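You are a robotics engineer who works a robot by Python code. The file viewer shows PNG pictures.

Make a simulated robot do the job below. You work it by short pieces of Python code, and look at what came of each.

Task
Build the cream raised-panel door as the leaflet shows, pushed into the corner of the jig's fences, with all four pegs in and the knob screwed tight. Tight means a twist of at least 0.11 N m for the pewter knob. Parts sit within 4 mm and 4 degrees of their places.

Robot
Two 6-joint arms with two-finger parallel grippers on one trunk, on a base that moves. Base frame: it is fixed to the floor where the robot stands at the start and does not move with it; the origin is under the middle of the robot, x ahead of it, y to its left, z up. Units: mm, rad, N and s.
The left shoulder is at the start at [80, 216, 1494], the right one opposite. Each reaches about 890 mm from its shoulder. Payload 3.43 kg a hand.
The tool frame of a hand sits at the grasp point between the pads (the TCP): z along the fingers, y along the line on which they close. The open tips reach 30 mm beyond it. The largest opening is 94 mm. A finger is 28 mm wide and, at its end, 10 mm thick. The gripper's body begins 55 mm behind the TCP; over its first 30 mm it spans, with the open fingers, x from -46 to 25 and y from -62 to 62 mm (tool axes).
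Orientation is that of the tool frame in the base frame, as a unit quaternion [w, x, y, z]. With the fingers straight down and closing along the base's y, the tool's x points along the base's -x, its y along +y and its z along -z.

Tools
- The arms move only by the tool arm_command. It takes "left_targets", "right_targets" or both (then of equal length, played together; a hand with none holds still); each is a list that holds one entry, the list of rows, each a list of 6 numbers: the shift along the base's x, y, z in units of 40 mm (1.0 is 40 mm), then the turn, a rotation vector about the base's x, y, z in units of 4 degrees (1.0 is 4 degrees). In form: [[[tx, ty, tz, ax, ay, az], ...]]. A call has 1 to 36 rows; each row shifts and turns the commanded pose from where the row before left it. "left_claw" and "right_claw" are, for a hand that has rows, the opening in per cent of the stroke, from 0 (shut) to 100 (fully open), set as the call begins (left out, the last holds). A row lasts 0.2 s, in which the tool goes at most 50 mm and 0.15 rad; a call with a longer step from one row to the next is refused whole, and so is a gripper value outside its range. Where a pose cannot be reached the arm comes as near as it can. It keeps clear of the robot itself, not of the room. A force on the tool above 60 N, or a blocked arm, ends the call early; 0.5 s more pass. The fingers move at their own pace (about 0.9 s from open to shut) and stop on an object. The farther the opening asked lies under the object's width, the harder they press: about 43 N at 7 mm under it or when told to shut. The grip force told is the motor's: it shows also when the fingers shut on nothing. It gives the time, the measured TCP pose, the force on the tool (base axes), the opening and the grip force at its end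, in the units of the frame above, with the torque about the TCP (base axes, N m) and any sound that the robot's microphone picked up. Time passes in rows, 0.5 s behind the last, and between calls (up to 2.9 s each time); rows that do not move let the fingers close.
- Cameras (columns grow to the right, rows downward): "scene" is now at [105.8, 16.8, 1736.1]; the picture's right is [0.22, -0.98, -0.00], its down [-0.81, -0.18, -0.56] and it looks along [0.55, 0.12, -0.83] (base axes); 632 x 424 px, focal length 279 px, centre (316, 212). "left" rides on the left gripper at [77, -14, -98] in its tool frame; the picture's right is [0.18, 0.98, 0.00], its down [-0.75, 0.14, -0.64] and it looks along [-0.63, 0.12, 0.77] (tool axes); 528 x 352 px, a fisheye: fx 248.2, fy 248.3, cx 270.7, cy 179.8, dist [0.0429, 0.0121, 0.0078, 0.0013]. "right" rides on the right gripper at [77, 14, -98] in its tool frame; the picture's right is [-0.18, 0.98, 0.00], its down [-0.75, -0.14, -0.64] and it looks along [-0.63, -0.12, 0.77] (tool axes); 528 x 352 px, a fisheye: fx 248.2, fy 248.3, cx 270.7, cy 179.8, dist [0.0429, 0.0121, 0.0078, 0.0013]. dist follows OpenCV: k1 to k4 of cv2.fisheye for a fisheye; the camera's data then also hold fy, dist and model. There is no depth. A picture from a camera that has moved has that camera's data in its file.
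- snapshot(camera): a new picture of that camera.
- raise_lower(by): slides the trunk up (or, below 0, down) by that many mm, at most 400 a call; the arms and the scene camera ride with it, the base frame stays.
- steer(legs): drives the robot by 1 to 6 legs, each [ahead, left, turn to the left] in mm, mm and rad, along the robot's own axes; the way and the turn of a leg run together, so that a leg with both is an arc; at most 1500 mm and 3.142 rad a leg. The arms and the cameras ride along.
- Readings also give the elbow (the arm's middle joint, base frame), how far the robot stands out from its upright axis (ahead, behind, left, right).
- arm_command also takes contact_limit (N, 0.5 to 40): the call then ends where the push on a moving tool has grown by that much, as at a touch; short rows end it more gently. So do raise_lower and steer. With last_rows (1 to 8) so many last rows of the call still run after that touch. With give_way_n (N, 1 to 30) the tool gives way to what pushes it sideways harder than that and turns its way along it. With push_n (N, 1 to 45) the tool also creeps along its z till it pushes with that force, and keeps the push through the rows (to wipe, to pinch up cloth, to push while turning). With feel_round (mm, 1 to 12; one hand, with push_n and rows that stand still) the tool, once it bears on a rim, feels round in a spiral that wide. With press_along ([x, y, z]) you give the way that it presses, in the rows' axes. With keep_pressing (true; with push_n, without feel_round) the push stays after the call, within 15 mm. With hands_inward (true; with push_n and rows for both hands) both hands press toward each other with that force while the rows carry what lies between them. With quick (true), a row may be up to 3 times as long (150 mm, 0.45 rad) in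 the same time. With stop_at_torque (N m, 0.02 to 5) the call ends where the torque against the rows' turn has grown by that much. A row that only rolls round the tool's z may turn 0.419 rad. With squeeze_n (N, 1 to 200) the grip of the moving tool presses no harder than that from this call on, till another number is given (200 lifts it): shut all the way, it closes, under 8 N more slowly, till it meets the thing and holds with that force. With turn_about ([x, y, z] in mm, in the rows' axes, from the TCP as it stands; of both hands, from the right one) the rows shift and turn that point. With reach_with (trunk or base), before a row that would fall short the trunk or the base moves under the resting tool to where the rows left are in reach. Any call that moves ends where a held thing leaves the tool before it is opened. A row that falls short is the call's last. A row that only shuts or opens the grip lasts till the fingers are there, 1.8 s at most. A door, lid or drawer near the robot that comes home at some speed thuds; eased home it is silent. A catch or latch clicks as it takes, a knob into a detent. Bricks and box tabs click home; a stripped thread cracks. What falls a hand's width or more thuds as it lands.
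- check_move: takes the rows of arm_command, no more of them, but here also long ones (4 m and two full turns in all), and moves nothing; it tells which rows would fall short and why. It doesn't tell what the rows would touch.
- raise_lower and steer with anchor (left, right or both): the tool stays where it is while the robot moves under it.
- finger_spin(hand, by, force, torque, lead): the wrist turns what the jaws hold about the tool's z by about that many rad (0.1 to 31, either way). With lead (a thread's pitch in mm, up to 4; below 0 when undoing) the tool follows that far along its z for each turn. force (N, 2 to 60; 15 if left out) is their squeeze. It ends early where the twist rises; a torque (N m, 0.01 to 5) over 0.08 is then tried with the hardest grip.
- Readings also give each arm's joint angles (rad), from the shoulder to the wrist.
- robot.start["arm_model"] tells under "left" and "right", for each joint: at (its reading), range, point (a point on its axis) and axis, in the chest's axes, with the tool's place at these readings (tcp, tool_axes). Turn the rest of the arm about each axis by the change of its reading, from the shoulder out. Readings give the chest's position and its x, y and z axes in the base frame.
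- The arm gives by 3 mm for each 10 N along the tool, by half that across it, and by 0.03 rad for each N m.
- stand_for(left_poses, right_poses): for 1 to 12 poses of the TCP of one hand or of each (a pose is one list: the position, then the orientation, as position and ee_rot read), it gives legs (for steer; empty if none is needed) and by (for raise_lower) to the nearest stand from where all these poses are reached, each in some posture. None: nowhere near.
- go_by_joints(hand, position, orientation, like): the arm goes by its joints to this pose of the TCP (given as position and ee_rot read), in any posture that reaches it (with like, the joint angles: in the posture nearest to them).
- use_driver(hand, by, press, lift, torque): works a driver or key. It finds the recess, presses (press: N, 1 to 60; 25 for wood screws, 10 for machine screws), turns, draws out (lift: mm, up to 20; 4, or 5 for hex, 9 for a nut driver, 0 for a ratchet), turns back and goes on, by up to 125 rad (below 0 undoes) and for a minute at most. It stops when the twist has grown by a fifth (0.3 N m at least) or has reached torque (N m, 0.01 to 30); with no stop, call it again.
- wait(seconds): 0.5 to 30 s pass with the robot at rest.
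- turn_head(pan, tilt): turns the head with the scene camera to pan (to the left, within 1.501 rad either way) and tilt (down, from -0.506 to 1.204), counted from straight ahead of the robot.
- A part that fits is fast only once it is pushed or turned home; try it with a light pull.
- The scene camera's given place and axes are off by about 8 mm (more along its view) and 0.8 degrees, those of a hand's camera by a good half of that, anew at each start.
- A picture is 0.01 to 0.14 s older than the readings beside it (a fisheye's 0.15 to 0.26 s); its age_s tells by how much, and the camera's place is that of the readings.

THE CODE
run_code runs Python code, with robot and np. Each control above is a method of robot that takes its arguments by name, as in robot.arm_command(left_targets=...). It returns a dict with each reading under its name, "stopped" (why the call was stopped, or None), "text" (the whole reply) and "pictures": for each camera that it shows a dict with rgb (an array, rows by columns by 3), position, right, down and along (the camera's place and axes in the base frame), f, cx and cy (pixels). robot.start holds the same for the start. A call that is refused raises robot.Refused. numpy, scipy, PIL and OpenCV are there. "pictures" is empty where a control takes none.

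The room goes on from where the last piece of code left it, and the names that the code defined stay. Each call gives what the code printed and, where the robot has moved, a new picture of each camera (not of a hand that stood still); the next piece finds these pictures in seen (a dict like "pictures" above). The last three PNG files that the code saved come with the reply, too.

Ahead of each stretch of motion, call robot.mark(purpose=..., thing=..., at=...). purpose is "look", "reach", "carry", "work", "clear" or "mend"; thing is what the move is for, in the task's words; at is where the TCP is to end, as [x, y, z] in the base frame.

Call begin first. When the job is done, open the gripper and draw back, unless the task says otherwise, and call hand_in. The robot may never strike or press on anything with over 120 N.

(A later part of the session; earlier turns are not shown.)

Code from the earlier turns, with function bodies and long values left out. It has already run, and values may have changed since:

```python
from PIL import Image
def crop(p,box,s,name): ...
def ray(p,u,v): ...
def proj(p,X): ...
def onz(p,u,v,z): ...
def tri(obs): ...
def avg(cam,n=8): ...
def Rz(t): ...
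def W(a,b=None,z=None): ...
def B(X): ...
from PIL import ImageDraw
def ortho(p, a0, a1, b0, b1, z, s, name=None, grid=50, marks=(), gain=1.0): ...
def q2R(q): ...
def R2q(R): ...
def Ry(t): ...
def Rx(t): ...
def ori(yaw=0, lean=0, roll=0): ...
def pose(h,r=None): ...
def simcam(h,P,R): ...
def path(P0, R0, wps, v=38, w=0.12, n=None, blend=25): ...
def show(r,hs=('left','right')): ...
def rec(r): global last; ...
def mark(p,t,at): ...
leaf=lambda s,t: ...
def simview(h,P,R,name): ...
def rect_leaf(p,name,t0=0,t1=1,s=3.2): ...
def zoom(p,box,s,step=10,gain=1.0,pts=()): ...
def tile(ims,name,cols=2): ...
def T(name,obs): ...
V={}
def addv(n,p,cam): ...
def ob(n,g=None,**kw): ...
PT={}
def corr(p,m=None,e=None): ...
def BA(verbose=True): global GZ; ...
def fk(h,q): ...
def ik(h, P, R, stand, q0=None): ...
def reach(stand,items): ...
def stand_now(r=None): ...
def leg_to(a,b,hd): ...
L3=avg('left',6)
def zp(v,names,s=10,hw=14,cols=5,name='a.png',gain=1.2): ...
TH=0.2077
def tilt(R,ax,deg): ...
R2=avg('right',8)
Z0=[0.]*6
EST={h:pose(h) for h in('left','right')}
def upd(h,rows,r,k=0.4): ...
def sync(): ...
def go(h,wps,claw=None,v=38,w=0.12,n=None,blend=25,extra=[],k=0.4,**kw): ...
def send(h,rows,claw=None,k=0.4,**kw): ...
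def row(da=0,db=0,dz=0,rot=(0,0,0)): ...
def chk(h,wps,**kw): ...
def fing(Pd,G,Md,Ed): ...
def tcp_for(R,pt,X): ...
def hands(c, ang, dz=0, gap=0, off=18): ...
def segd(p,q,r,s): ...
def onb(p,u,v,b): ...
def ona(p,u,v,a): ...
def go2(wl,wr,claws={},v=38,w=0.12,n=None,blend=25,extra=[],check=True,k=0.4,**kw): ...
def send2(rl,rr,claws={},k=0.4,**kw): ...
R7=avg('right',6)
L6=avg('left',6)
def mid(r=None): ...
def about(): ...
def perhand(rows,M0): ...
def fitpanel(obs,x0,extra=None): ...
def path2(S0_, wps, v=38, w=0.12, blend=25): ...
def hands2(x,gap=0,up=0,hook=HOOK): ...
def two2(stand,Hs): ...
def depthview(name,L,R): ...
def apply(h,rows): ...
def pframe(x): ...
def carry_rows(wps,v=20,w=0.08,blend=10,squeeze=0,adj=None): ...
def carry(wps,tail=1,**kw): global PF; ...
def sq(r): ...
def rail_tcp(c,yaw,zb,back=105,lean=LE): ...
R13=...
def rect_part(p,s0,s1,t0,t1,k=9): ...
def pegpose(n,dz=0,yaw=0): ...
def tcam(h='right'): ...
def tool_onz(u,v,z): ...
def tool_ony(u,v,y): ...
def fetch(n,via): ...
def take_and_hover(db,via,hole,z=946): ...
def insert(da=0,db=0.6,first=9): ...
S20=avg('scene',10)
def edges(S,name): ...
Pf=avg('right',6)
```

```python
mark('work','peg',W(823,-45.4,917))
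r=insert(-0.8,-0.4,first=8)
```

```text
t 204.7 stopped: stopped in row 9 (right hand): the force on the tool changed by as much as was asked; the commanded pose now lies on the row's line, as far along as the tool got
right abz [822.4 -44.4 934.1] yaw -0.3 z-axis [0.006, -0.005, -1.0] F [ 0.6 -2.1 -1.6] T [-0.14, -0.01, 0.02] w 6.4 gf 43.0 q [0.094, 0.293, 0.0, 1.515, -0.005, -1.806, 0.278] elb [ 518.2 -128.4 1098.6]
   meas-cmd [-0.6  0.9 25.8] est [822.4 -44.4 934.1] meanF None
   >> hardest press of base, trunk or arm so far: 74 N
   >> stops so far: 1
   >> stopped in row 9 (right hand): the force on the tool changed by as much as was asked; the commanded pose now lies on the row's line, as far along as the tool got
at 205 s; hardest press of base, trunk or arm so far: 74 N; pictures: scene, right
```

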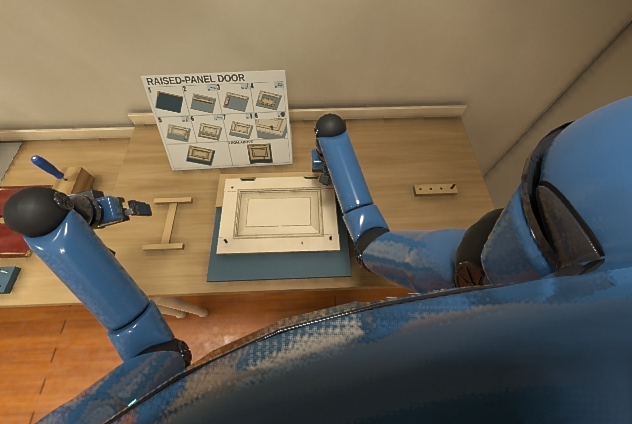

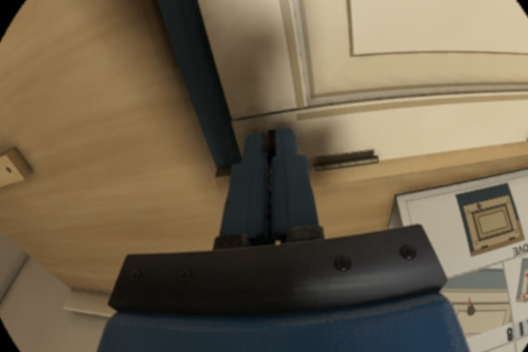

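```python
r=send('right',[row(db=-1.0),row(db=-.3,dz=-1)]+[row(dz=-1.5)]*10+[row(dz=-1.2)]*6,contact_limit=9,k=1)
```

```text
t 208.9 stopped: stopped in row 18 (right hand): the force on the tool changed by as much as was asked; the commanded pose now lies on the row's line, as far along as the tool got
right abz [824.5 -45.1 916.6] yaw -0.2 z-axis [0.002, -0.0, -1.0] F [-2.2 -0.2  0.1] T [-0.0, 0.09, 0.02] w 6.4 gf 42.6 q [0.098, 0.29, 0.0, 1.468, -0.002, -1.756, 0.274] elb [ 518.3 -130.6 1099.7]
   meas-cmd [2.1 0.7 5.7] est [824.5 -45.1 916.6] meanF None
   >> hardest press of base, trunk or arm so far: 74 N
   >> stops so far: 1
   >> stopped in row 18 (right hand): the force on the tool changed by as much as was asked; the commanded pose now lies on the row's line, as far along as the tool got
at 209 s; hardest press of base, trunk or arm so far: 74 N; pictures: scene, right
```

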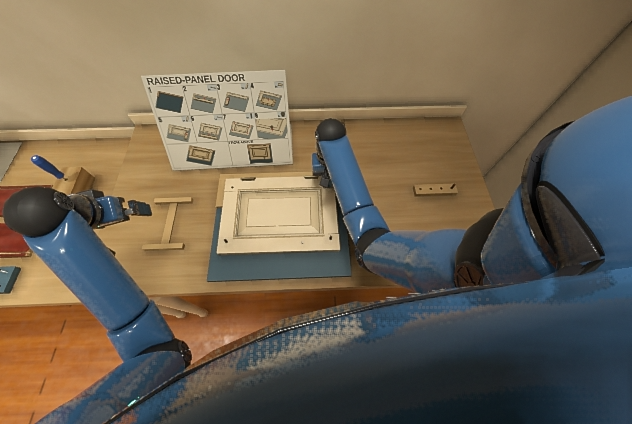

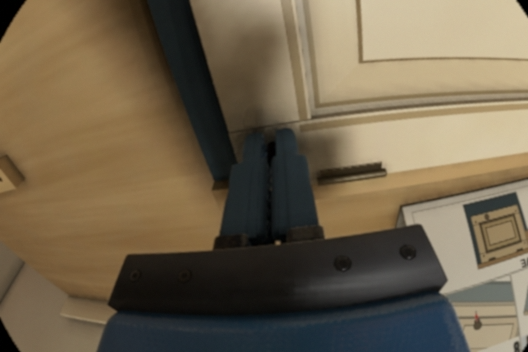

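```python
mark('clear','peg',W(824,-45,940))
r=send('right',[row(da=-.8),Z0,Z0],claw=24,k=1)
PT['peg4']=PT['peg4']+[0,2.0,0]
Pa=fetch('peg4',[])
def rods(p,name):
    q=corr(p);im=Image.fromarray(np.clip(p['rgb']*1.2,0,255).astype(np.uint8)).resize((1056,704),Image.BICUBIC);d=ImageDraw.Draw(im)
    for x in range(0,528,20):d.text((2*x,0),str(x),fill=(0,255,0));d.line([(2*x,0),(2*x,8)],fill=(0,255,0))
    for y in range(0,352,20):d.text((0,2*y),str(y),fill=(0,255,0));d.text((1030,2*y),str(y),fill=(0,255,0))
    return im
tile([rods(R13,''),rods(R7,''),rods(L6,''),rods(R2,'')],'b.png')
```

```text
t 210.0 stopped: None
right abz [823.  -45.3 916.1] yaw -0.2 z-axis [0.002, -0.0, -1.0] F [ 0.1  0.6 -0.5] T [0.04, 0.02, 0.0] w 22.3 gf 0.0 q [0.098, 0.29, 0.0, 1.466, -0.002, -1.752, 0.274] elb [ 511.1 -129.3 1099.3]
   meas-cmd [-0.7 -0.2 -0.5] est [823.  -45.3 916.1] meanF [-0.2  0.1 -0.1]
   >> hardest press of base, trunk or arm so far: 74 N
   >> stops so far: 1
15 rows: every row is in reach
t 214.1 stopped: None
right abz [ 804.2 -460.9  907.7] yaw 0.4 z-axis [0.002, -0.0, -1.0] F [ 0.1  0.5 -0.4] T [-0.05, 0.01, 0.03] w 22.3 gf 0.0 q [0.976, 0.463, 0.0, 1.178, 0.0, -1.639, -0.613] elb [ 544.  -275.9 1126.9]
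   meas-cmd [ 1.1 -0.4 -0.8] est [ 803.8 -460.8  908. ] meanF [0.3 0.1 0.5]
   >> hardest press of base, trunk or arm so far: 74 N
   >> stops so far: 1
at 214 s; hardest press of base, trunk or arm so far: 74 N; pictures: scene, right, a.png
```

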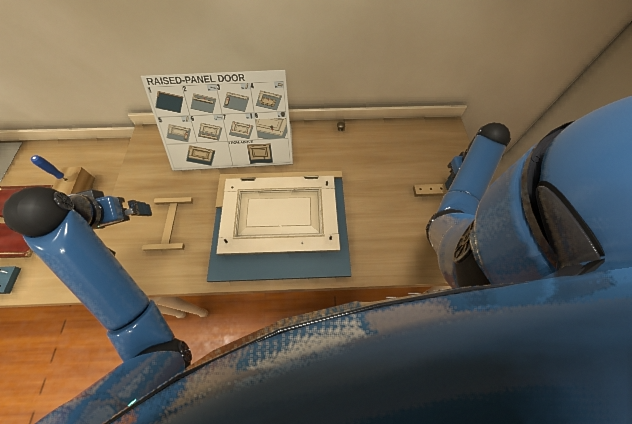

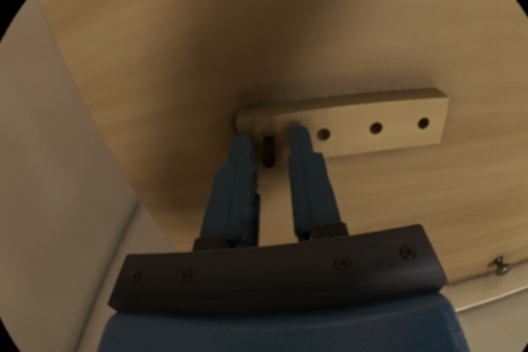

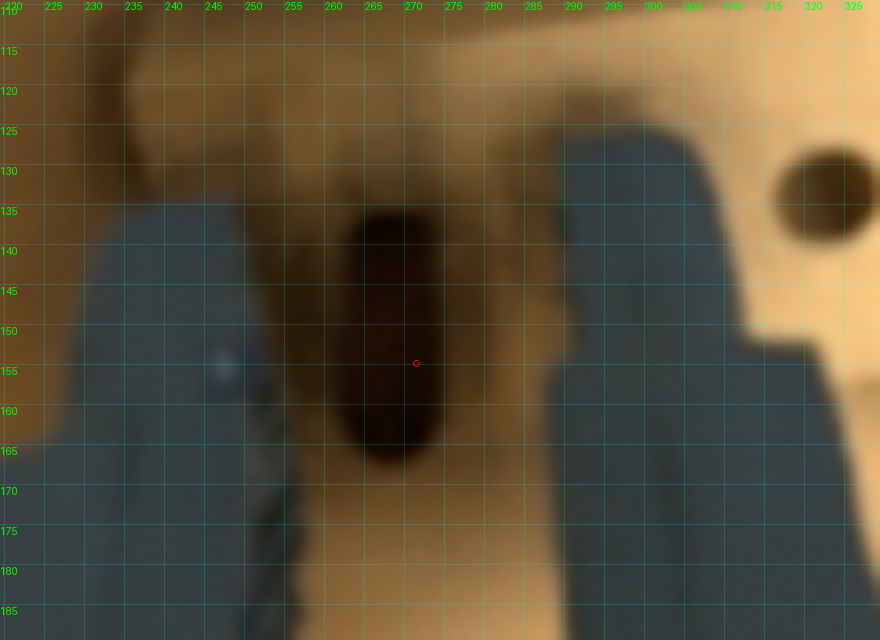

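View /workdir/runs/start0/b.png

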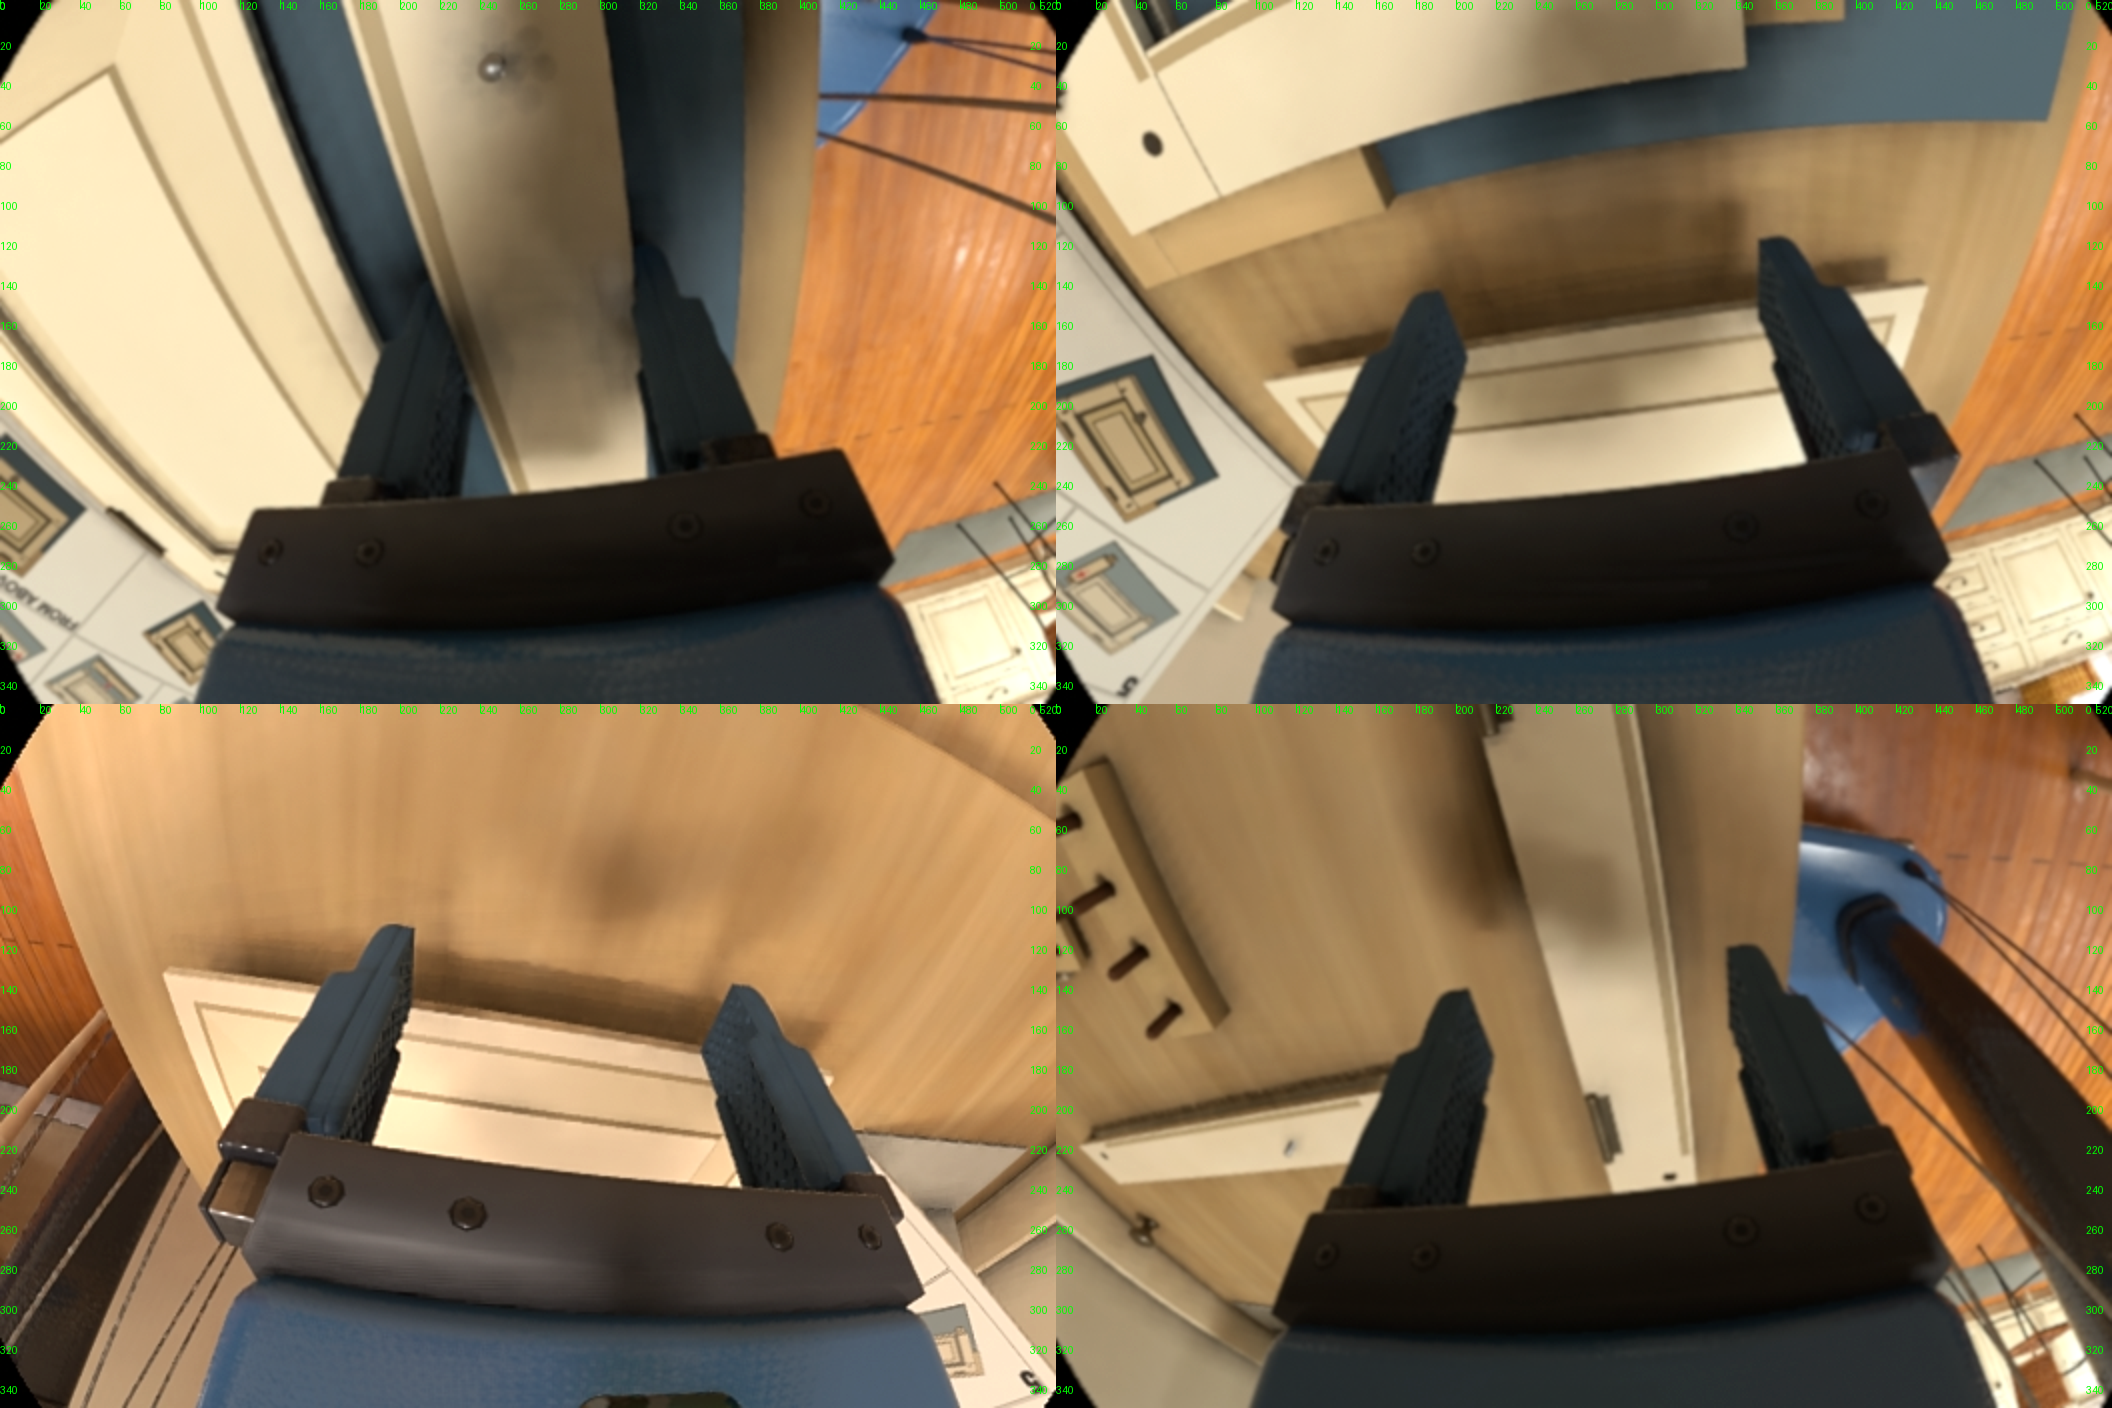

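```python
def inrobot(X,st): return (B(X)-[st[0],st[1],0])@Rz(np.radians(st[2]))
st=stand_now();print(st)
st0=(0,0,-np.degrees(TH))
def rray(p,u,v,s):
    o,d=ray(corr(p),u,v);return inrobot(o,s),B(d)@Rz(np.radians(s[2]))
def rtri(obs):
    A=np.zeros((3,3));b=np.zeros(3);R=[rray(*o) for o in obs]
    for o,d in R: M=np.eye(3)-np.outer(d,d);A+=M;b+=M@o
    X=np.linalg.solve(A,b);return X,[round(float(np.linalg.norm(np.cross(X-o,d)))) for o,d in R]
print('anchor L',rtri([(L3,102,130,st0),(R13,457,17,st)]))
z=rtri([(L3,102,130,st0),(R13,457,17,st)])[0][2]
o,d=rray(R2,428,82,st);print('anchor R',o+d*(z-o[2])/d[2])
# front anchor: the two near rods in R13 meet there
def plane(p,uv1,uv2,s):
    o,d1=rray(p,*uv1,s);_,d2=rray(p,*uv2,s);n=np.cross(d1,d2);return o,n/np.linalg.norm(n)
o,n1=plane(R13,(410,48),(527,52),st);_,n2=plane(R13,(410,67),(527,110),st);d=np.cross(n1,n2);print('front anchor',o+d*(z-o[2])/d[2])
KN=PT['knob']
for s_ in[(233,3,45,1434),(233,3,45,1300),(240,-5,50,1300)]:
    reach(s_,[('peg FL','right',(824.6,264.6,916),ori(0)),('peg FL up','right',(824.6,264.6,950),ori(0)),('knob','right',(KN[0],KN[1],892),ori(0)),('knob up','right',(KN[0],KN[1],940),ori(0)),('stud','right',(625,42,930),ori(20)),('stud up','right',(625,42,950),ori(20))])
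```

```text
(np.float64(232.71520087335932), np.float64(2.975782665452819), np.float64(21.044739815155136), 1436.0)
anchor L (array([-152.5,  161.5,  286.7]), [2, 2])
anchor R [-223.5 -110.7  286.7]
front anchor [212.8 117.7 286.7]
stand (233, 3, 45, 1434)
  peg FL         err   0.0 [0.03, 0.49, 1.16, 0.0, -1.65, 0.75] elb [ 591.   46. 1133.]
  peg FL up      err   0.0 [0.03, 0.5, 1.26, 0.0, -1.76, 0.75] elb [ 592.   47. 1133.]
  knob           err  37.6 [0.82, 0.97, 0.22, -0.0, -1.07, -0.03] elb [ 762. -104. 1261.]
  knob up        err  21.5 [0.82, 1.04, 0.22, -0.0, -1.19, -0.03] elb [ 773. -104. 1283.]
  stud           err   0.0 [0.15, -0.34, 2.2, 0.0, -1.86, 0.29] elb [ 371. -145. 1081.]
  stud up        err   0.0 [0.15, -0.33, 2.26, 0.0, -1.93, 0.29] elb [ 375. -142. 1079.]
stand (233, 3, 45, 1300)
  peg FL         err   5.9 [0.03, 0.55, 1.48, 0.0, -2.01, 0.75] elb [ 603.   58. 1011.]
  peg FL up      err  25.4 [0.03, 0.56, 1.54, 0.0, -2.01, 0.75] elb [ 605.   59. 1013.]
  knob           err   0.0 [0.82, 1.11, 0.33, -0.0, -1.45, -0.03] elb [ 783. -105. 1173.]
  knob up        err   0.0 [0.82, 1.05, 0.62, -0.0, -1.67, -0.03] elb [ 774. -104. 1151.]
  stud           err  46.6 [0.15, -0.37, 2.57, 0.0, -2.01, 0.29] elb [ 365. -150.  949.]
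  stud up        err  59.3 [0.15, -0.35, 2.57, 0.0, -2.01, 0.29] elb [ 371. -145.  947.]
stand (240, -5, 50, 1300)
  peg FL         err  13.4 [0.12, 0.49, 1.56, 0.0, -2.01, 0.76] elb [604.  57. 998.]
  peg FL up      err  32.6 [0.12, 0.49, 1.63, 0.0, -2.01, 0.76] elb [605.  58. 999.]
  knob           err   0.0 [0.92, 0.97, 0.63, -0.0, -1.6, -0.05] elb [ 775.  -99. 1125.]
  knob up        err   0.0 [0.92, 0.96, 0.79, -0.0, -1.75, -0.05] elb [ 775.  -99. 1124.]
  stud           err  45.8 [0.24, -0.4, 2.57, 0.0, -2.01, 0.29] elb [ 371. -145.  952.]
  stud up        err  60.9 [0.24, -0.38, 2.57, 0.0, -2.01, 0.29] elb [ 376. -142.  950.]
at 214 s; hardest press of base, trunk or arm so far: 74 N; pictures: none, as the robot has not moved
```

```python
r=send('right',[row(db=-.7),Z0,Z0],claw=0)
Pb=avg('right',6)
mark('carry','peg',W(824.3,264.6,917))
p=B(EST['right'][0])
r=go('right',[(W(p[0],p[1],p[2]+22),ori(0)),(W(p[0]-25,p[1]+50,958),ori(-12))],v=26,blend=5)
r=rec(robot.steer(legs=[leg_to(238,-3,48)]));sync();show(r);print(stand_now())
r=rec(robot.turn_head(pan=-0.87,tilt=1.1));sync()
hole=(824.0,264.6)
wp=[(W(hole[0]+1,hole[1]-6,954),ori(0)),(W(hole[0],hole[1],946),ori(0))]
c=chk('right',wp,v=34,blend=7)
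if 'every row' in c['text'] and r['right_grip_width']>4:
    r=go('right',wp,v=34,blend=7,extra=[Z0,Z0,Z0],k=.6)
    Pc=avg('right',8)
    tile([zoom(Pb,(240,100,300,175),10,5,2.2),zoom(Pc,(240,100,300,175),10,5,1.5)],'a.png')
```

```text
t 215.5 stopped: None
right abz [ 804.1 -464.3  907.6] yaw 0.3 z-axis [0.002, -0.002, -1.0] F [-0.9 -2.9  0.2] T [-0.09, 0.01, -0.01] w 6.5 gf 43.2 q [0.976, 0.461, 0.0, 1.178, -0.003, -1.637, -0.613] elb [ 544.  -275.9 1126.9]
   meas-cmd [ 0.3 -2.8 -0.4] est [ 803.9 -462.6  907.8] meanF [-0.3 -3.3  0.7]
   >> hardest press of base, trunk or arm so far: 74 N
   >> stops so far: 1
t 217.1 stopped: None
right abz [ 777.6 -411.4  957. ] yaw -12.0 z-axis [0.002, -0.002, -1.0] F [ 0.4  0.4 -0.3] T [-0.02, -0.01, 0.02] w 6.5 gf 42.9 q [0.918, 0.321, 0.0, 1.553, -0.003, -1.869, -0.339] elb [ 510.  -240.2 1106.3]
   meas-cmd [-1.4  1.2 -1. ] est [ 778.4 -412.1  957.6] meanF None
   >> hardest press of base, trunk or arm so far: 74 N
   >> stops so far: 1
t 219.0 stopped: None
left abz [ 387.5  562.2 1101.5] yaw 41.9 z-axis [0.321, 0.284, -0.903] F [-0.3 -0.3  0.6] T [0.01, -0.03, 0.02] w 94.1 gf 0.0 q [0.168, 0.199, 0.0, 2.162, 0.126, -1.929, -0.199] elb [ 188.2  293.  1088.8]
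right abz [ 911.7 -126.6  957.9] yaw 14.7 z-axis [-0.004, 0.006, -1.0] F [-0.2 -1.  -0.3] T [-0.02, 0.0, -0.01] w 6.5 gf 42.3 q [0.922, 0.326, 0.0, 1.545, 0.003, -1.873, -0.342] elb [ 601.5 -101.9 1103.6]
(np.float64(232.74514321353288), np.float64(-1.7315630257265449), np.float64(47.85916462727766), 1436.9)
14 rows: every row is in reach
t 223.7 stopped: None
right abz [824.4 266.4 946.1] yaw 0.2 z-axis [0.002, 0.002, -1.0] F [ 0.7 -0.7  0.6] T [0.0, 0.01, -0.03] w 6.5 gf 43.0 q [0.08, 0.466, 0.0, 1.292, 0.0, -1.756, 0.752] elb [ 590.2   47.1 1130.4]
   meas-cmd [0.4 1.8 0.1] est [824.2 265.7 946.1] meanF [ 0.1  0.1 -0.2]
   >> hardest press of base, trunk or arm so far: 74 N
   >> stops so far: 1
at 224 s; hardest press of base, trunk or arm so far: 74 N; pictures: scene, right, left, a.png
```

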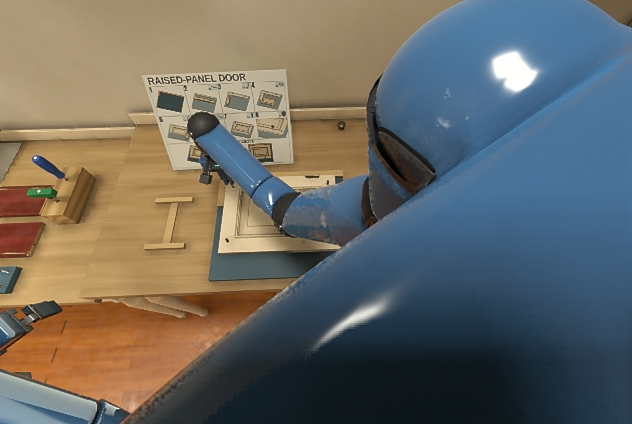

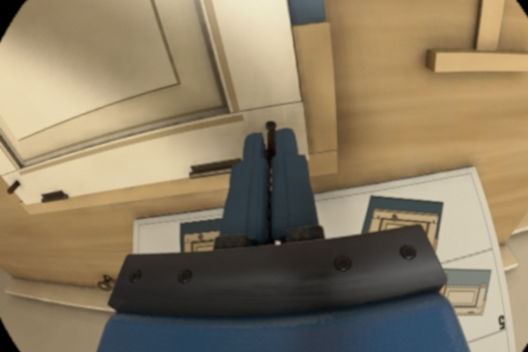

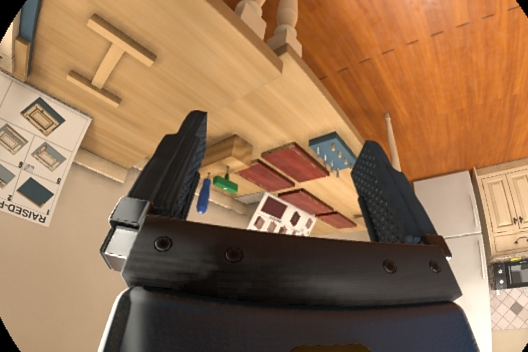

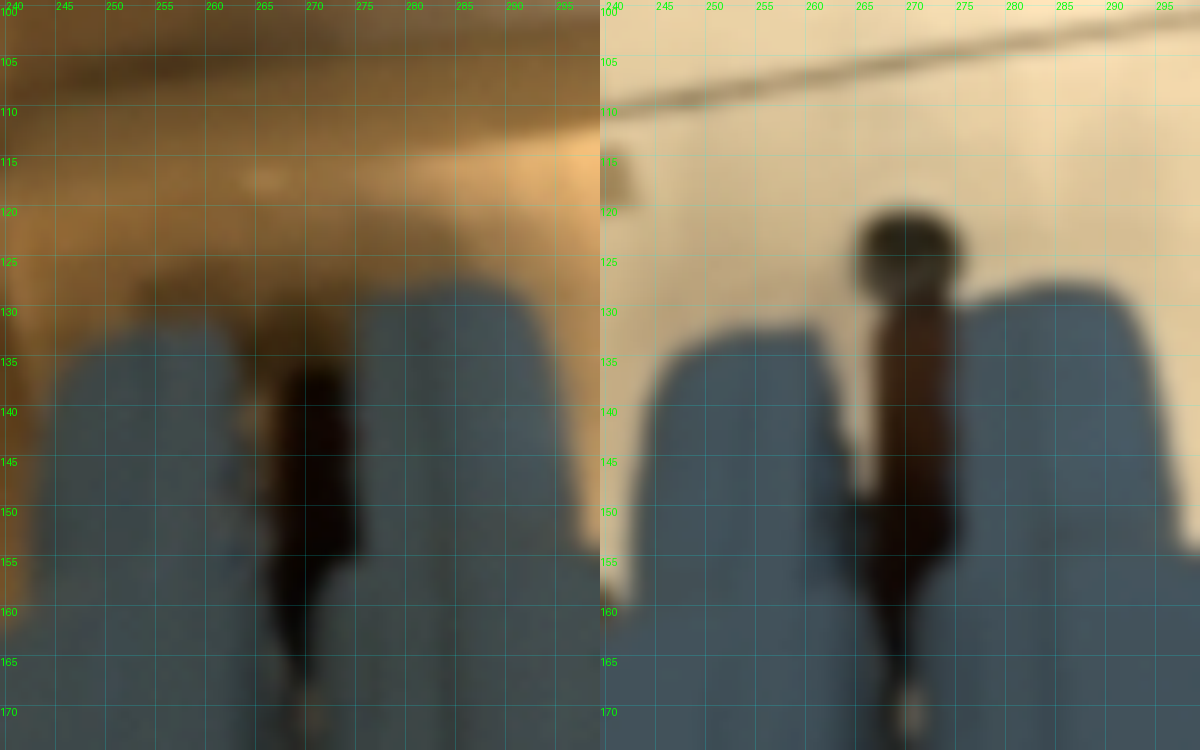

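```python
mark('work','peg',W(824.3,264.6,916))
rows=[row(dz=-2.7,db=-.7),row(dz=-2.7,db=-.6),row(dz=-2.6)]+[row(dz=-1.5)]*7+[row(dz=-2.5)]*3+[row(dz=-1.2)]*10
r=send('right',rows,contact_limit=8,k=1)
```

```text
t 228.3 stopped: stopped in row 21 (right hand): the force on the tool changed by as much as was asked; the commanded pose now lies on the row's line, as far along as the tool got
right abz [824.  261.5 915.6] yaw 0.3 z-axis [0.002, -0.0, -1.0] F [ 0.1 -0.6 -0.2] T [-0.01, 0.0, -0.02] w 6.5 gf 42.7 q [0.086, 0.459, 0.0, 1.206, 0.0, -1.663, 0.749] elb [ 587.6   45.6 1125.8]
   meas-cmd [-0.2 -2.9  7.5] est [824.  261.5 915.6] meanF None
   >> hardest press of base, trunk or arm so far: 74 N
   >> stops so far: 1
   >> stopped in row 21 (right hand): the force on the tool changed by as much as was asked; the commanded pose now lies on the row's line, as far along as the tool got
at 228 s; hardest press of base, trunk or arm so far: 74 N; pictures: scene, right
```

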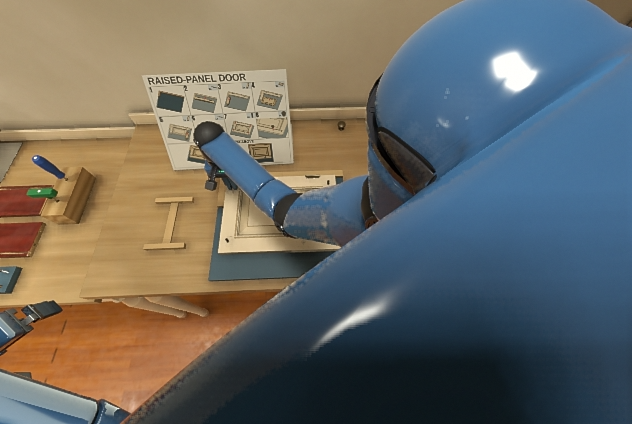

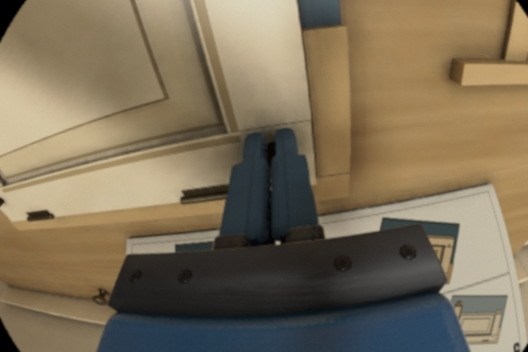

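```python
print(pose('right'), EST)
```

```text
(array([752.4, 425.8, 915.6]), array([[-1. , -0.2,  0. ],
       [-0.2,  1. ,  0. ],
       [-0. , -0. , -1. ]])) {'left': (array([ 263.3,  630.6, 1102.3]), array([[-0.5, -0.8,  0.3],
       [-0.7,  0.6,  0.3],
       [-0.4, -0. , -0.9]])), 'right': (array([752.4, 425.8, 915.6]), array([[-1. , -0.2,  0. ],
       [-0.2,  1. ,  0. ],
       [-0. , -0. , -1. ]]))}
at 228 s; hardest press of base, trunk or arm so far: 74 N; pictures: none, as the robot has not moved
```

```python
ps=avg('scene',6);addv('s_k0',ps,'scene')
Image.fromarray(ps['rgb']).resize((1264,848),Image.BICUBIC).save('a.png')
print(list(V.keys()))
print({k:np.round(v,1).tolist() if hasattr(v,'__len__') else v for k,v in PT.items()})
st=stand_now();print(st)
for cz in [1436,1400,1350,1300,1260]:
    s=(st[0],st[1],st[2],cz)
    reach(s,[('knob y0','right',(1093,-115.4,892),ori(0)),('knob up','right',(1093,-115.4,950),ori(0)),('knob lean15','right',(1093,-115.4,892),ori(0,15)),('stud','right',(624.5,40.5,935),ori(0)),('stud low','right',(624.5,40.5,922),ori(0))])
```

```text
['S0', 'L0', 'L1', 'R0', 'S1', 'L3', 'S2', 'R1', 'L4', 'R2', 'R3', 'S3', 'R4', 'S4', 'L5', 'R5', 'R6', 'R7', 'L6', 'S5', 'Lc', 'Rc', 'Ld', 'Rd', 'S6', 'Li', 'Ri', 'S7', 'Lj', 'Rj', 'S8', 'S9', 'R8', 'S10', 'R9', 'R10', 'S11', 'S12', 'S13', 'R11', 'S14', 'R12', 'R13', 'S15', 'S16', 'S17', 'Pa', 'Pc', 'S18', 'S19', 'S20', 'Pf', 's_k0']
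{'jigNR': [525.7, -99.5, 862.0], 'jigNL': [525.6, 313.9, 862.0], 'fenRn': [860.0, -99.7, 873.3], 'fenRf': [884.2, -99.4, 873.4], 'fenRb': [860.4, -100.6, 862.0], 'fenC': [859.7, 289.5, 873.4], 'fenLi': [759.4, 289.6, 873.4], 'fenLo': [759.4, 314.0, 873.4], 'pFL': [852.9, 548.1, 877.3], 'pFR': [853.3, 372.0, 877.3], 'pNR': [576.0, 372.1, 877.3], 'pNL': [576.3, 547.4, 877.3], 'pfFR': [812.1, 410.8, 885.2], 'pfFL': [812.7, 507.6, 885.2], 'pfNR': [616.2, 410.8, 885.2], 'pfNL': [616.1, 506.8, 885.2], 'hL': [556.8, -206.2, 870.4], 'hR': [580.8, -515.5, 870.4], 'hNL': [540.3, -181.8, 870.4], 'hFL': [589.7, -177.9, 870.4], 'hNR': [566.5, -542.0, 870.4], 'hFR': [617.6, -537.7, 870.5], 'kN': [697.8, -274.5, 870.4], 'kF': [1005.0, -244.4, 870.4], 'kNL': [669.7, -241.9, 870.4], 'kNR': [674.0, -291.7, 870.4], 'kFL': [1026.7, -206.7, 870.4], 'kFR': [1031.6, -256.9, 870.5], 'r1N': [884.2, -409.7, 863.2], 'r1F': [1072.1, -442.3, 863.2], 'r2N': [801.2, -533.6, 863.2], 'r2F': [991.4, -533.9, 863.2], 'peg1': [804.8, -357.2, 890.5], 'peg2': [804.8, -392.3, 890.5], 'peg3': [804.8, -427.9, 890.5], 'peg4': [804.6, -460.6, 890.5], 'blkNL': [786.9, -339.8, 867.5], 'blkNLb': [786.8, -340.4, 850.9], 'knob': [1093.2, -115.4, 870.9], 'leafR': [933.8, 79.1, 852.0], 'fenCb': [859.9, 287.3, 862.0], 'r1cNR': [894.1, -437.4, 870.5], 'r1cFR': [1052.7, -464.7, 870.4], 'r1cNL': [901.5, -395.0, 870.4], 'r1cFL': [1059.7, -421.8, 870.4], 'r2cFL': [977.0, -509.0, 870.4], 'r2cFR': [976.8, -552.1, 870.4], 'r1tFR': [1084.2, -460.4, 863.2], 'r1tFL': [1088.4, -429.1, 863.2], 'r2tFR': [1006.9, -548.9, 863.2], 'r2tFL': [1006.7, -517.4, 863.2], 'holeFL': [824.3, 264.4, 881.9], 'railNo': [650.0, 290.4, 882.0], 'qFR': [767.0, 232.4, 874.5], 'qFL': [591.0, 232.4, 874.5], 'qNR': [767.0, -44.4, 874.5], 'qNL': [591.0, -44.4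, 874.5], 'qfFR': [727.0, 192.4, 882.5], 'qfFL': [631.0, 192.4, 882.5], 'qfNR': [727.0, -4.4, 882.5], 'qfNL': [631.0, -4.4, 882.5], 'holeFR': [825.0, -46.4, 881.9]}
(np.float64(232.66791342294977), np.float64(-1.6130912592735662), np.float64(47.85916462727766), 1435.6)
stand (np.float64(232.66791342294977), np.float64(-1.6130912592735662), np.float64(47.85916462727766), 1436)
  knob y0        err  35.6 [0.88, 0.97, 0.22, -0.0, -1.07, -0.04] elb [ 765. -101. 1262.]
  knob up        err  16.3 [0.88, 1.05, 0.22, -0.0, -1.22, -0.04] elb [ 779. -102. 1289.]
  knob lean15    err   3.4 [0.88, 0.94, 0.22, 0.02, -0.89, -0.06] elb [ 760. -102. 1252.]
  stud           err   0.0 [0.21, -0.37, 2.23, 0.0, -1.86, 0.62] elb [ 368. -143. 1085.]
  stud low       err   0.0 [0.21, -0.37, 2.19, 0.0, -1.82, 0.62] elb [ 367. -144. 1085.]
stand (np.float64(232.66791342294977), np.float64(-1.6130912592735662), np.float64(47.85916462727766), 1400)
  knob y0        err  23.1 [0.88, 1.02, 0.22, -0.0, -1.16, -0.04] elb [ 774. -102. 1242.]
  knob up        err   6.2 [0.88, 1.1, 0.22, -0.0, -1.3, -0.04] elb [ 786. -102. 1270.]
  knob lean15    err   0.0 [0.88, 0.8, 0.61, 0.01, -1.15, -0.05] elb [ 732. -101. 1175.]
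  stud           err   0.0 [0.21, -0.34, 2.32, 0.0, -1.98, 0.62] elb [ 376. -137. 1046.]
  stud low       err   0.0 [0.21, -0.35, 2.29, 0.0, -1.94, 0.62] elb [ 373. -140. 1047.]
stand (np.float64(232.66791342294977), np.float64(-1.6130912592735662), np.float64(47.85916462727766), 1350)
  knob y0        err   8.3 [0.88, 1.09, 0.22, -0.0, -1.28, -0.04] elb [ 784. -102. 1217.]
  knob up        err   0.0 [0.88, 1.04, 0.51, -0.0, -1.55, -0.04] elb [ 777. -102. 1198.]
  knob lean15    err   0.0 [0.88, 0.76, 0.86, 0.01, -1.36, -0.05] elb [ 721. -100. 1112.]
  stud           err  22.4 [0.21, -0.37, 2.47, 0.0, -2.01, 0.62] elb [ 368. -143.  999.]
  stud low       err  15.7 [0.21, -0.36, 2.43, 0.0, -2.01, 0.62] elb [ 371. -141.  998.]
stand (np.float64(232.66791342294977), np.float64(-1.6130912592735662), np.float64(47.85916462727766), 1300)
  knob y0        err   0.0 [0.88, 1.05, 0.46, -0.0, -1.51, -0.04] elb [ 778. -102. 1152.]
  knob up        err   0.0 [0.88, 1.02, 0.71, -0.0, -1.73, -0.04] elb [ 774. -102. 1142.]
  knob lean15    err   0.0 [0.88, 0.76, 1.01, 0.01, -1.51, -0.05] elb [ 722. -100. 1063.]
  stud           err  49.2 [0.21, -0.37, 2.57, 0.0, -2.01, 0.62] elb [ 366. -144.  949.]
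  stud low       err  41.3 [0.21, -0.39, 2.57, 0.0, -2.01, 0.62] elb [ 363. -147.  951.]
stand (np.float64(232.66791342294977), np.float64(-1.6130912592735662), np.float64(47.85916462727766), 1260)
  knob y0        err   0.0 [0.88, 1.02, 0.65, -0.0, -1.67, -0.04] elb [ 774. -101. 1102.]
  knob up        err   0.0 [0.88, 1.04, 0.79, -0.0, -1.83, -0.04] elb [ 777. -102. 1109.]
  knob lean15    err   0.0 [0.88, 0.78, 1.1, 0.01, -1.62, -0.05] elb [ 727. -101. 1028.]
  stud           err  79.3 [0.21, -0.33, 2.57, 0.0, -2.01, 0.62] elb [ 378. -136.  906.]
  stud low       err  69.0 [0.21, -0.35, 2.57, 0.0, -2.01, 0.62] elb [ 374. -139.  907.]
at 228 s; hardest press of base, trunk or arm so far: 74 N; pictures: a.png
```

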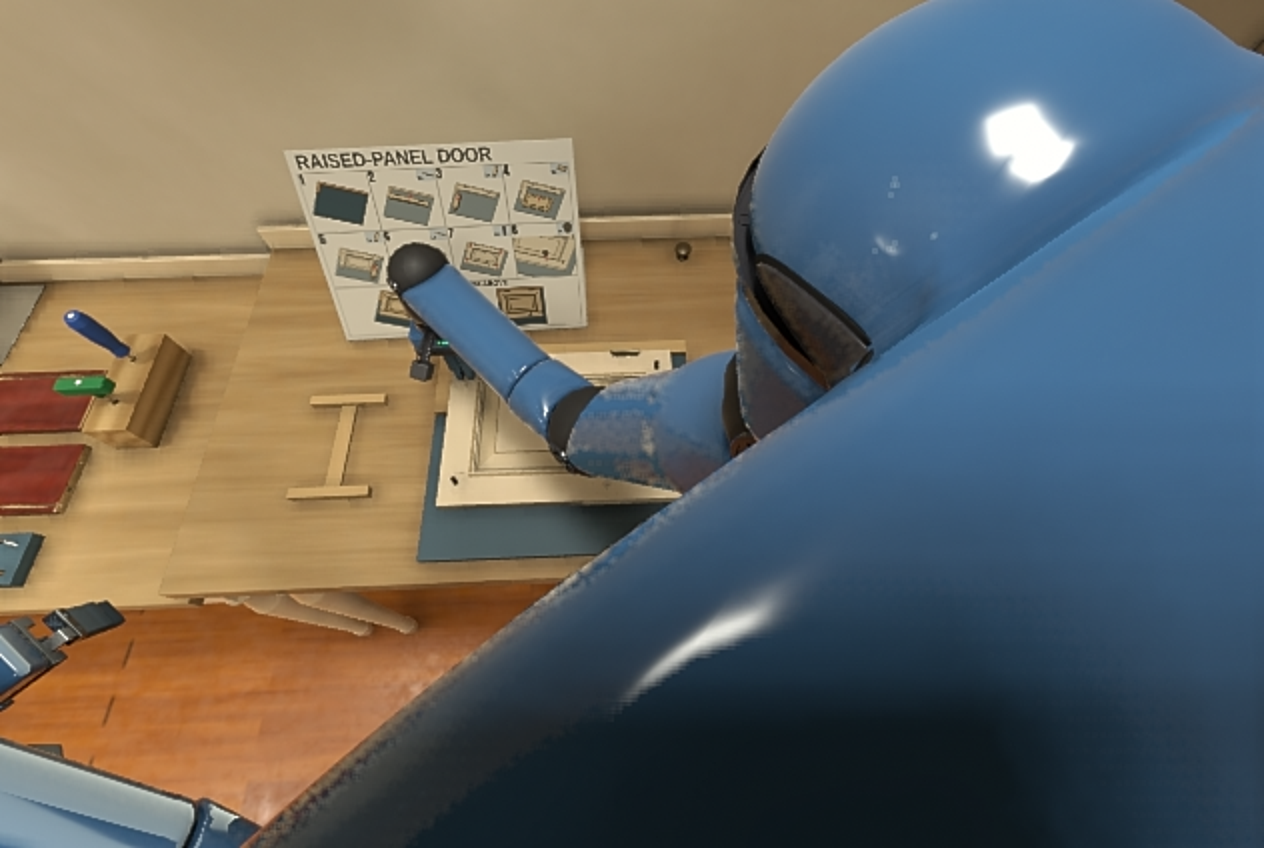

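```python
mark('clear','peg',W(824,261.5,965))
r=send('right',[Z0]*3,claw=24,k=1)
wps=[(W(824,261.5,975),ori(0)),(W(870,-30,1060),ori(0)),(W(1065,-115.4,1112),ori(0))]
chk('right',wps,v=42,blend=30)
reach(stand_now(),[('pre','right',(1065,-115.4,1112),ori(0))])
s=stand_now();reach((s[0],s[1],s[2],1296),[('pre','right',(1065,-115.4,972),ori(0)),('g','right',(1093,-115.4,886),ori(0))])
```

```text
t 229.6 stopped: None
right abz [824.  261.5 915.3] yaw 0.3 z-axis [0.002, 0.002, -1.0] F [ 0.3 -1.1 -0.5] T [-0.0, -0.01, -0.02] w 22.7 gf 0.0 q [0.086, 0.459, 0.0, 1.206, 0.0, -1.662, 0.749] elb [ 588.8   47.  1125.2]
   meas-cmd [ 0.   0.  -0.3] est [824.  261.5 915.3] meanF [-0.1  0.   0.7]
   >> hardest press of base, trunk or arm so far: 74 N
   >> stops so far: 1
16 rows: right hand would fall short: row 6, 7, 8, 9, 10 (row 6: joint 5 at its end (1 is at the shoulder); short by 32.0 mm and 0.0 rad; another posture of the arm reaches the last pose; with reach_with the robot looks for a place from which the rows are in reach)
stand (np.float64(232.66791342294977), np.float64(-1.6130912592735662), np.float64(47.85916462727766), 1435.7)
  pre            err   0.0 [0.88, 0.91, 1.01, -0.0, -1.92, -0.05] elb [ 754. -101. 1243.]
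stand (np.float64(232.66791342294977), np.float64(-1.6130912592735662), np.float64(47.85916462727766), 1296)
  pre            err   0.0 [0.88, 0.91, 1.01, -0.0, -1.92, -0.05] elb [ 754. -101. 1103.]
  g              err   0.0 [0.88, 1.05, 0.45, -0.0, -1.5, -0.04] elb [ 779. -102. 1150.]
at 230 s; hardest press of base, trunk or arm so far: 74 N; pictures: scene, right
```

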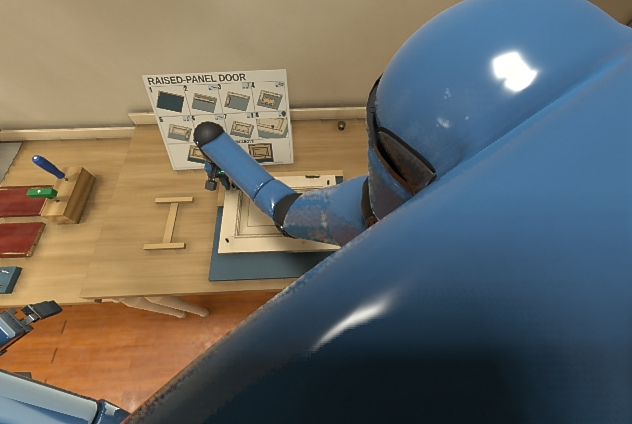

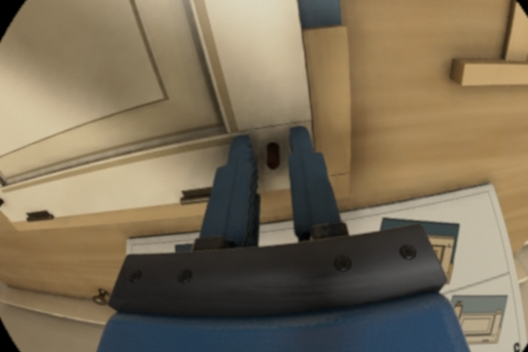

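```python
p=avg('right',8);addv('Pg',p,'right')
ortho(corr(p),740,900,200,340,882,6,'a.png',grid=10)
ortho(corr(p),740,900,200,340,874,6,'b.png',grid=10)
for wps in ([(W(824,261.5,965),ori(0)),(W(865,0,985),ori(0)),(W(990,-100,1040),ori(0)),(W(1065,-115.4,1100),ori(0))],):
    chk('right',wps,v=42,blend=30)
```

```text
16 rows: every row is in reach
at 230 s; hardest press of base, trunk or arm so far: 74 N; pictures: scene, a.png, b.png
```

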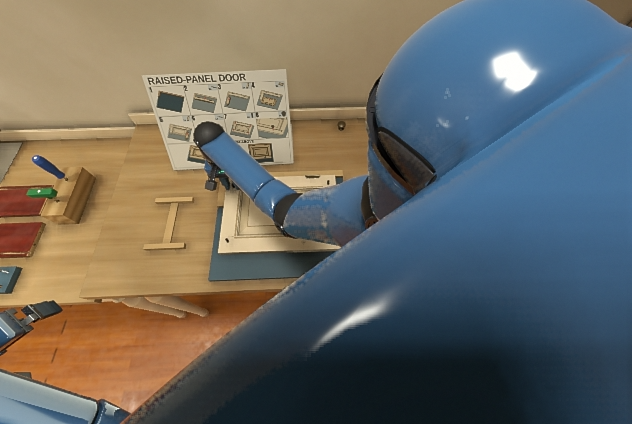

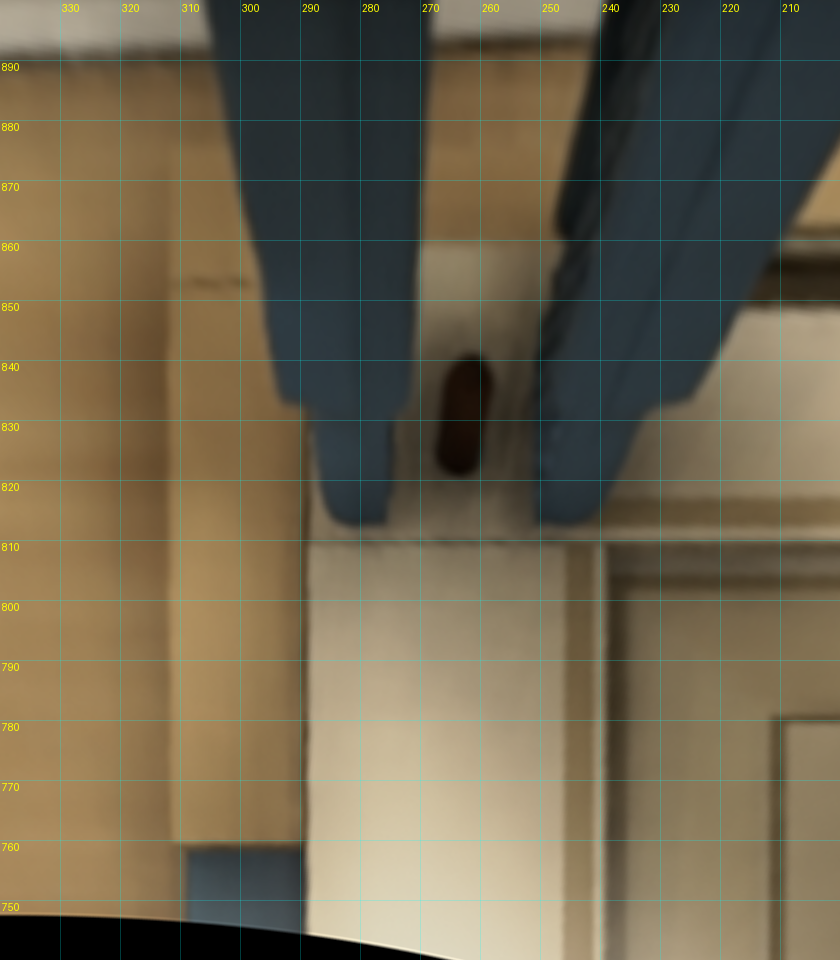

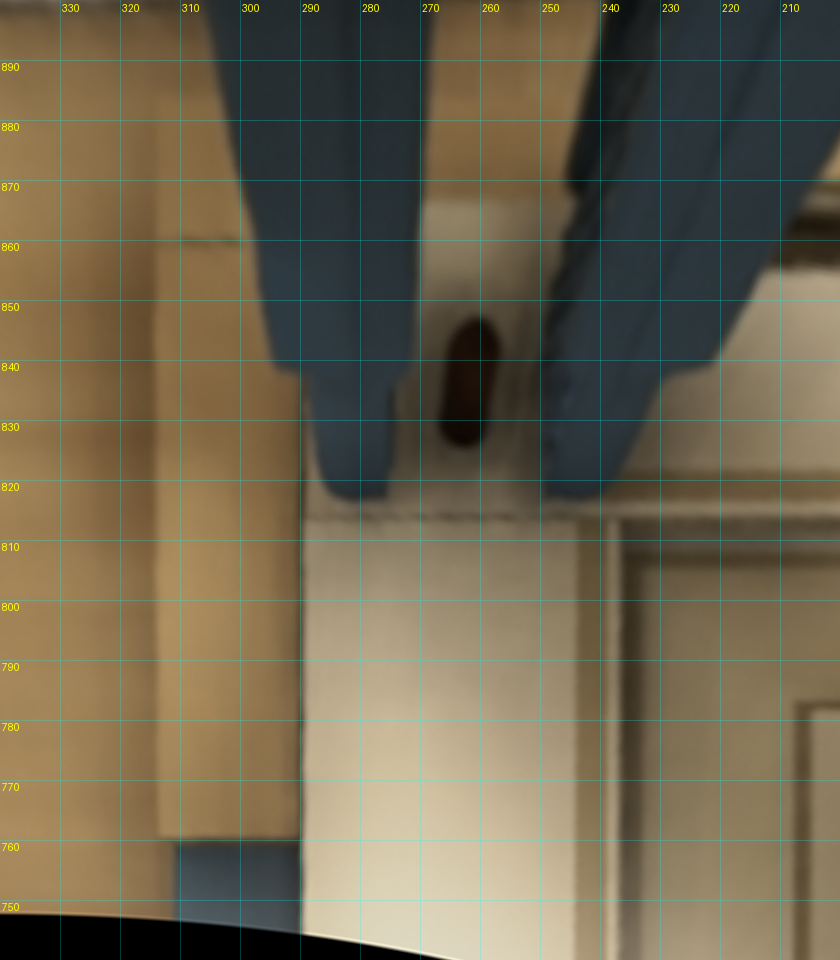

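```python
mark('reach','knob',W(1093.2,-115.4,887))
wps=[(W(824,261.5,965),ori(0)),(W(865,0,985),ori(0)),(W(990,-100,1040),ori(0)),(W(1065,-115.4,1100),ori(0))]
r=go('right',wps,claw=55,v=42,blend=30)
if r['stopped'] is None:
    r=rec(robot.raise_lower(by=-138));print(r['text']);sync();show(r,('right','left'));print(stand_now())
    p=avg('right',8);addv('K0',p,'right')
    zp(p if False else 'K0',['knob']) if False else None
    u,v=proj(corr(p),W(*PT['knob']));print(u,v)
    zoom(corr(p),(int(u)-50,int(v)-45,int(u)+50,int(v)+45),8,pts=[W(*PT['knob'])]).save('a.png')
```

```text
t 233.2 stopped: None
right abz [1063.2 -113.1 1098.6] yaw -0.4 z-axis [0.0, 0.0, -1.0] F [-0.5 -0.3  0.7] T [0.0, 0.0, 0.02] w 51.6 gf 0.1 q [0.874, 0.887, 0.0, 1.018, -0.002, -1.906, -0.035] elb [ 751.2  -99.5 1235.2]
   meas-cmd [-1.8  2.3 -1.4] est [1064.3 -114.5 1099.4] meanF None
   >> hardest press of base, trunk or arm so far: 74 N
   >> stops so far: 1
t: 235.5
left_position: [262.7, 630.2, 964.7]
left_ee_rot: [0.197, -0.442, 0.87, 0.098]
left_force: [-0.7, -1.0, -0.9]
left_ft_torque: [-0.02, 0.02, 0.03]
left_grip_width: 94.1
left_finger_force: 0.1
left_joint angles: [0.168, 0.199, 0.0, 2.162, 0.126, -1.929, -0.199]
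left_elbow: [121.0, 326.8, 949.9]
right_position: [1064.6, 109.1, 962.1]
right_ee_rot: [0.0, -0.1, 0.995, -0.001]
right_force: [-0.5, -0.3, -0.7]
right_ft_torque: [0.02, -0.03, 0.03]
right_grip_width: 51.6
right_finger_force: 0.0
right_joint angles: [0.874, 0.885, 0.0, 1.021, -0.002, -1.906, -0.035]
right_elbow: [754.8, 59.8, 1096.6]
trunk travel left (down, up): [-630.0, 210.0]
robot x, y, heading: [228.1, 46.4, 1.043]
stands out: [551.0, 355.0, 332.0, 742.0]
chest position: [230.9, 46.9, 1297.6]
chest axes: [[0.5048, 0.8632, 0.0], [-0.8632, 0.5048, 0.0], [0.0, 0.0, 1.0]]
head pan, tilt: [-0.867, 1.1]
hardest press of base, trunk or arm so far: 74 N
stops so far: 1
t 235.5 stopped: None
right abz [1064.2 -112.8  962.1] yaw -0.4 z-axis [-0.0, -0.002, -1.0] F [-0.6 -0.2 -0.7] T [0.01, -0.03, 0.03] w 51.6 gf 0.0 q [0.874, 0.885, 0.0, 1.021, -0.002, -1.906, -0.035] elb [ 750.9  -97.1 1096.6]
left abz [387.  562.5 964.7] yaw 41.9 z-axis [0.321, 0.284, -0.903] F [-0.9 -0.8 -0.9] T [-0.02, 0.02, 0.03] w 94.1 gf 0.1 q [0.168, 0.199, 0.0, 2.162, 0.126, -1.929, -0.199] elb [185.8 294.8 949.9]
(np.float64(232.76576420146782), np.float64(-1.6337122472084993), np.float64(47.85916462727766), 1297.6)
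274.18299105709445 139.95157659591706
at 235 s; hardest press of base, trunk or arm so far: 74 N; pictures: scene, right, left, a.png
```

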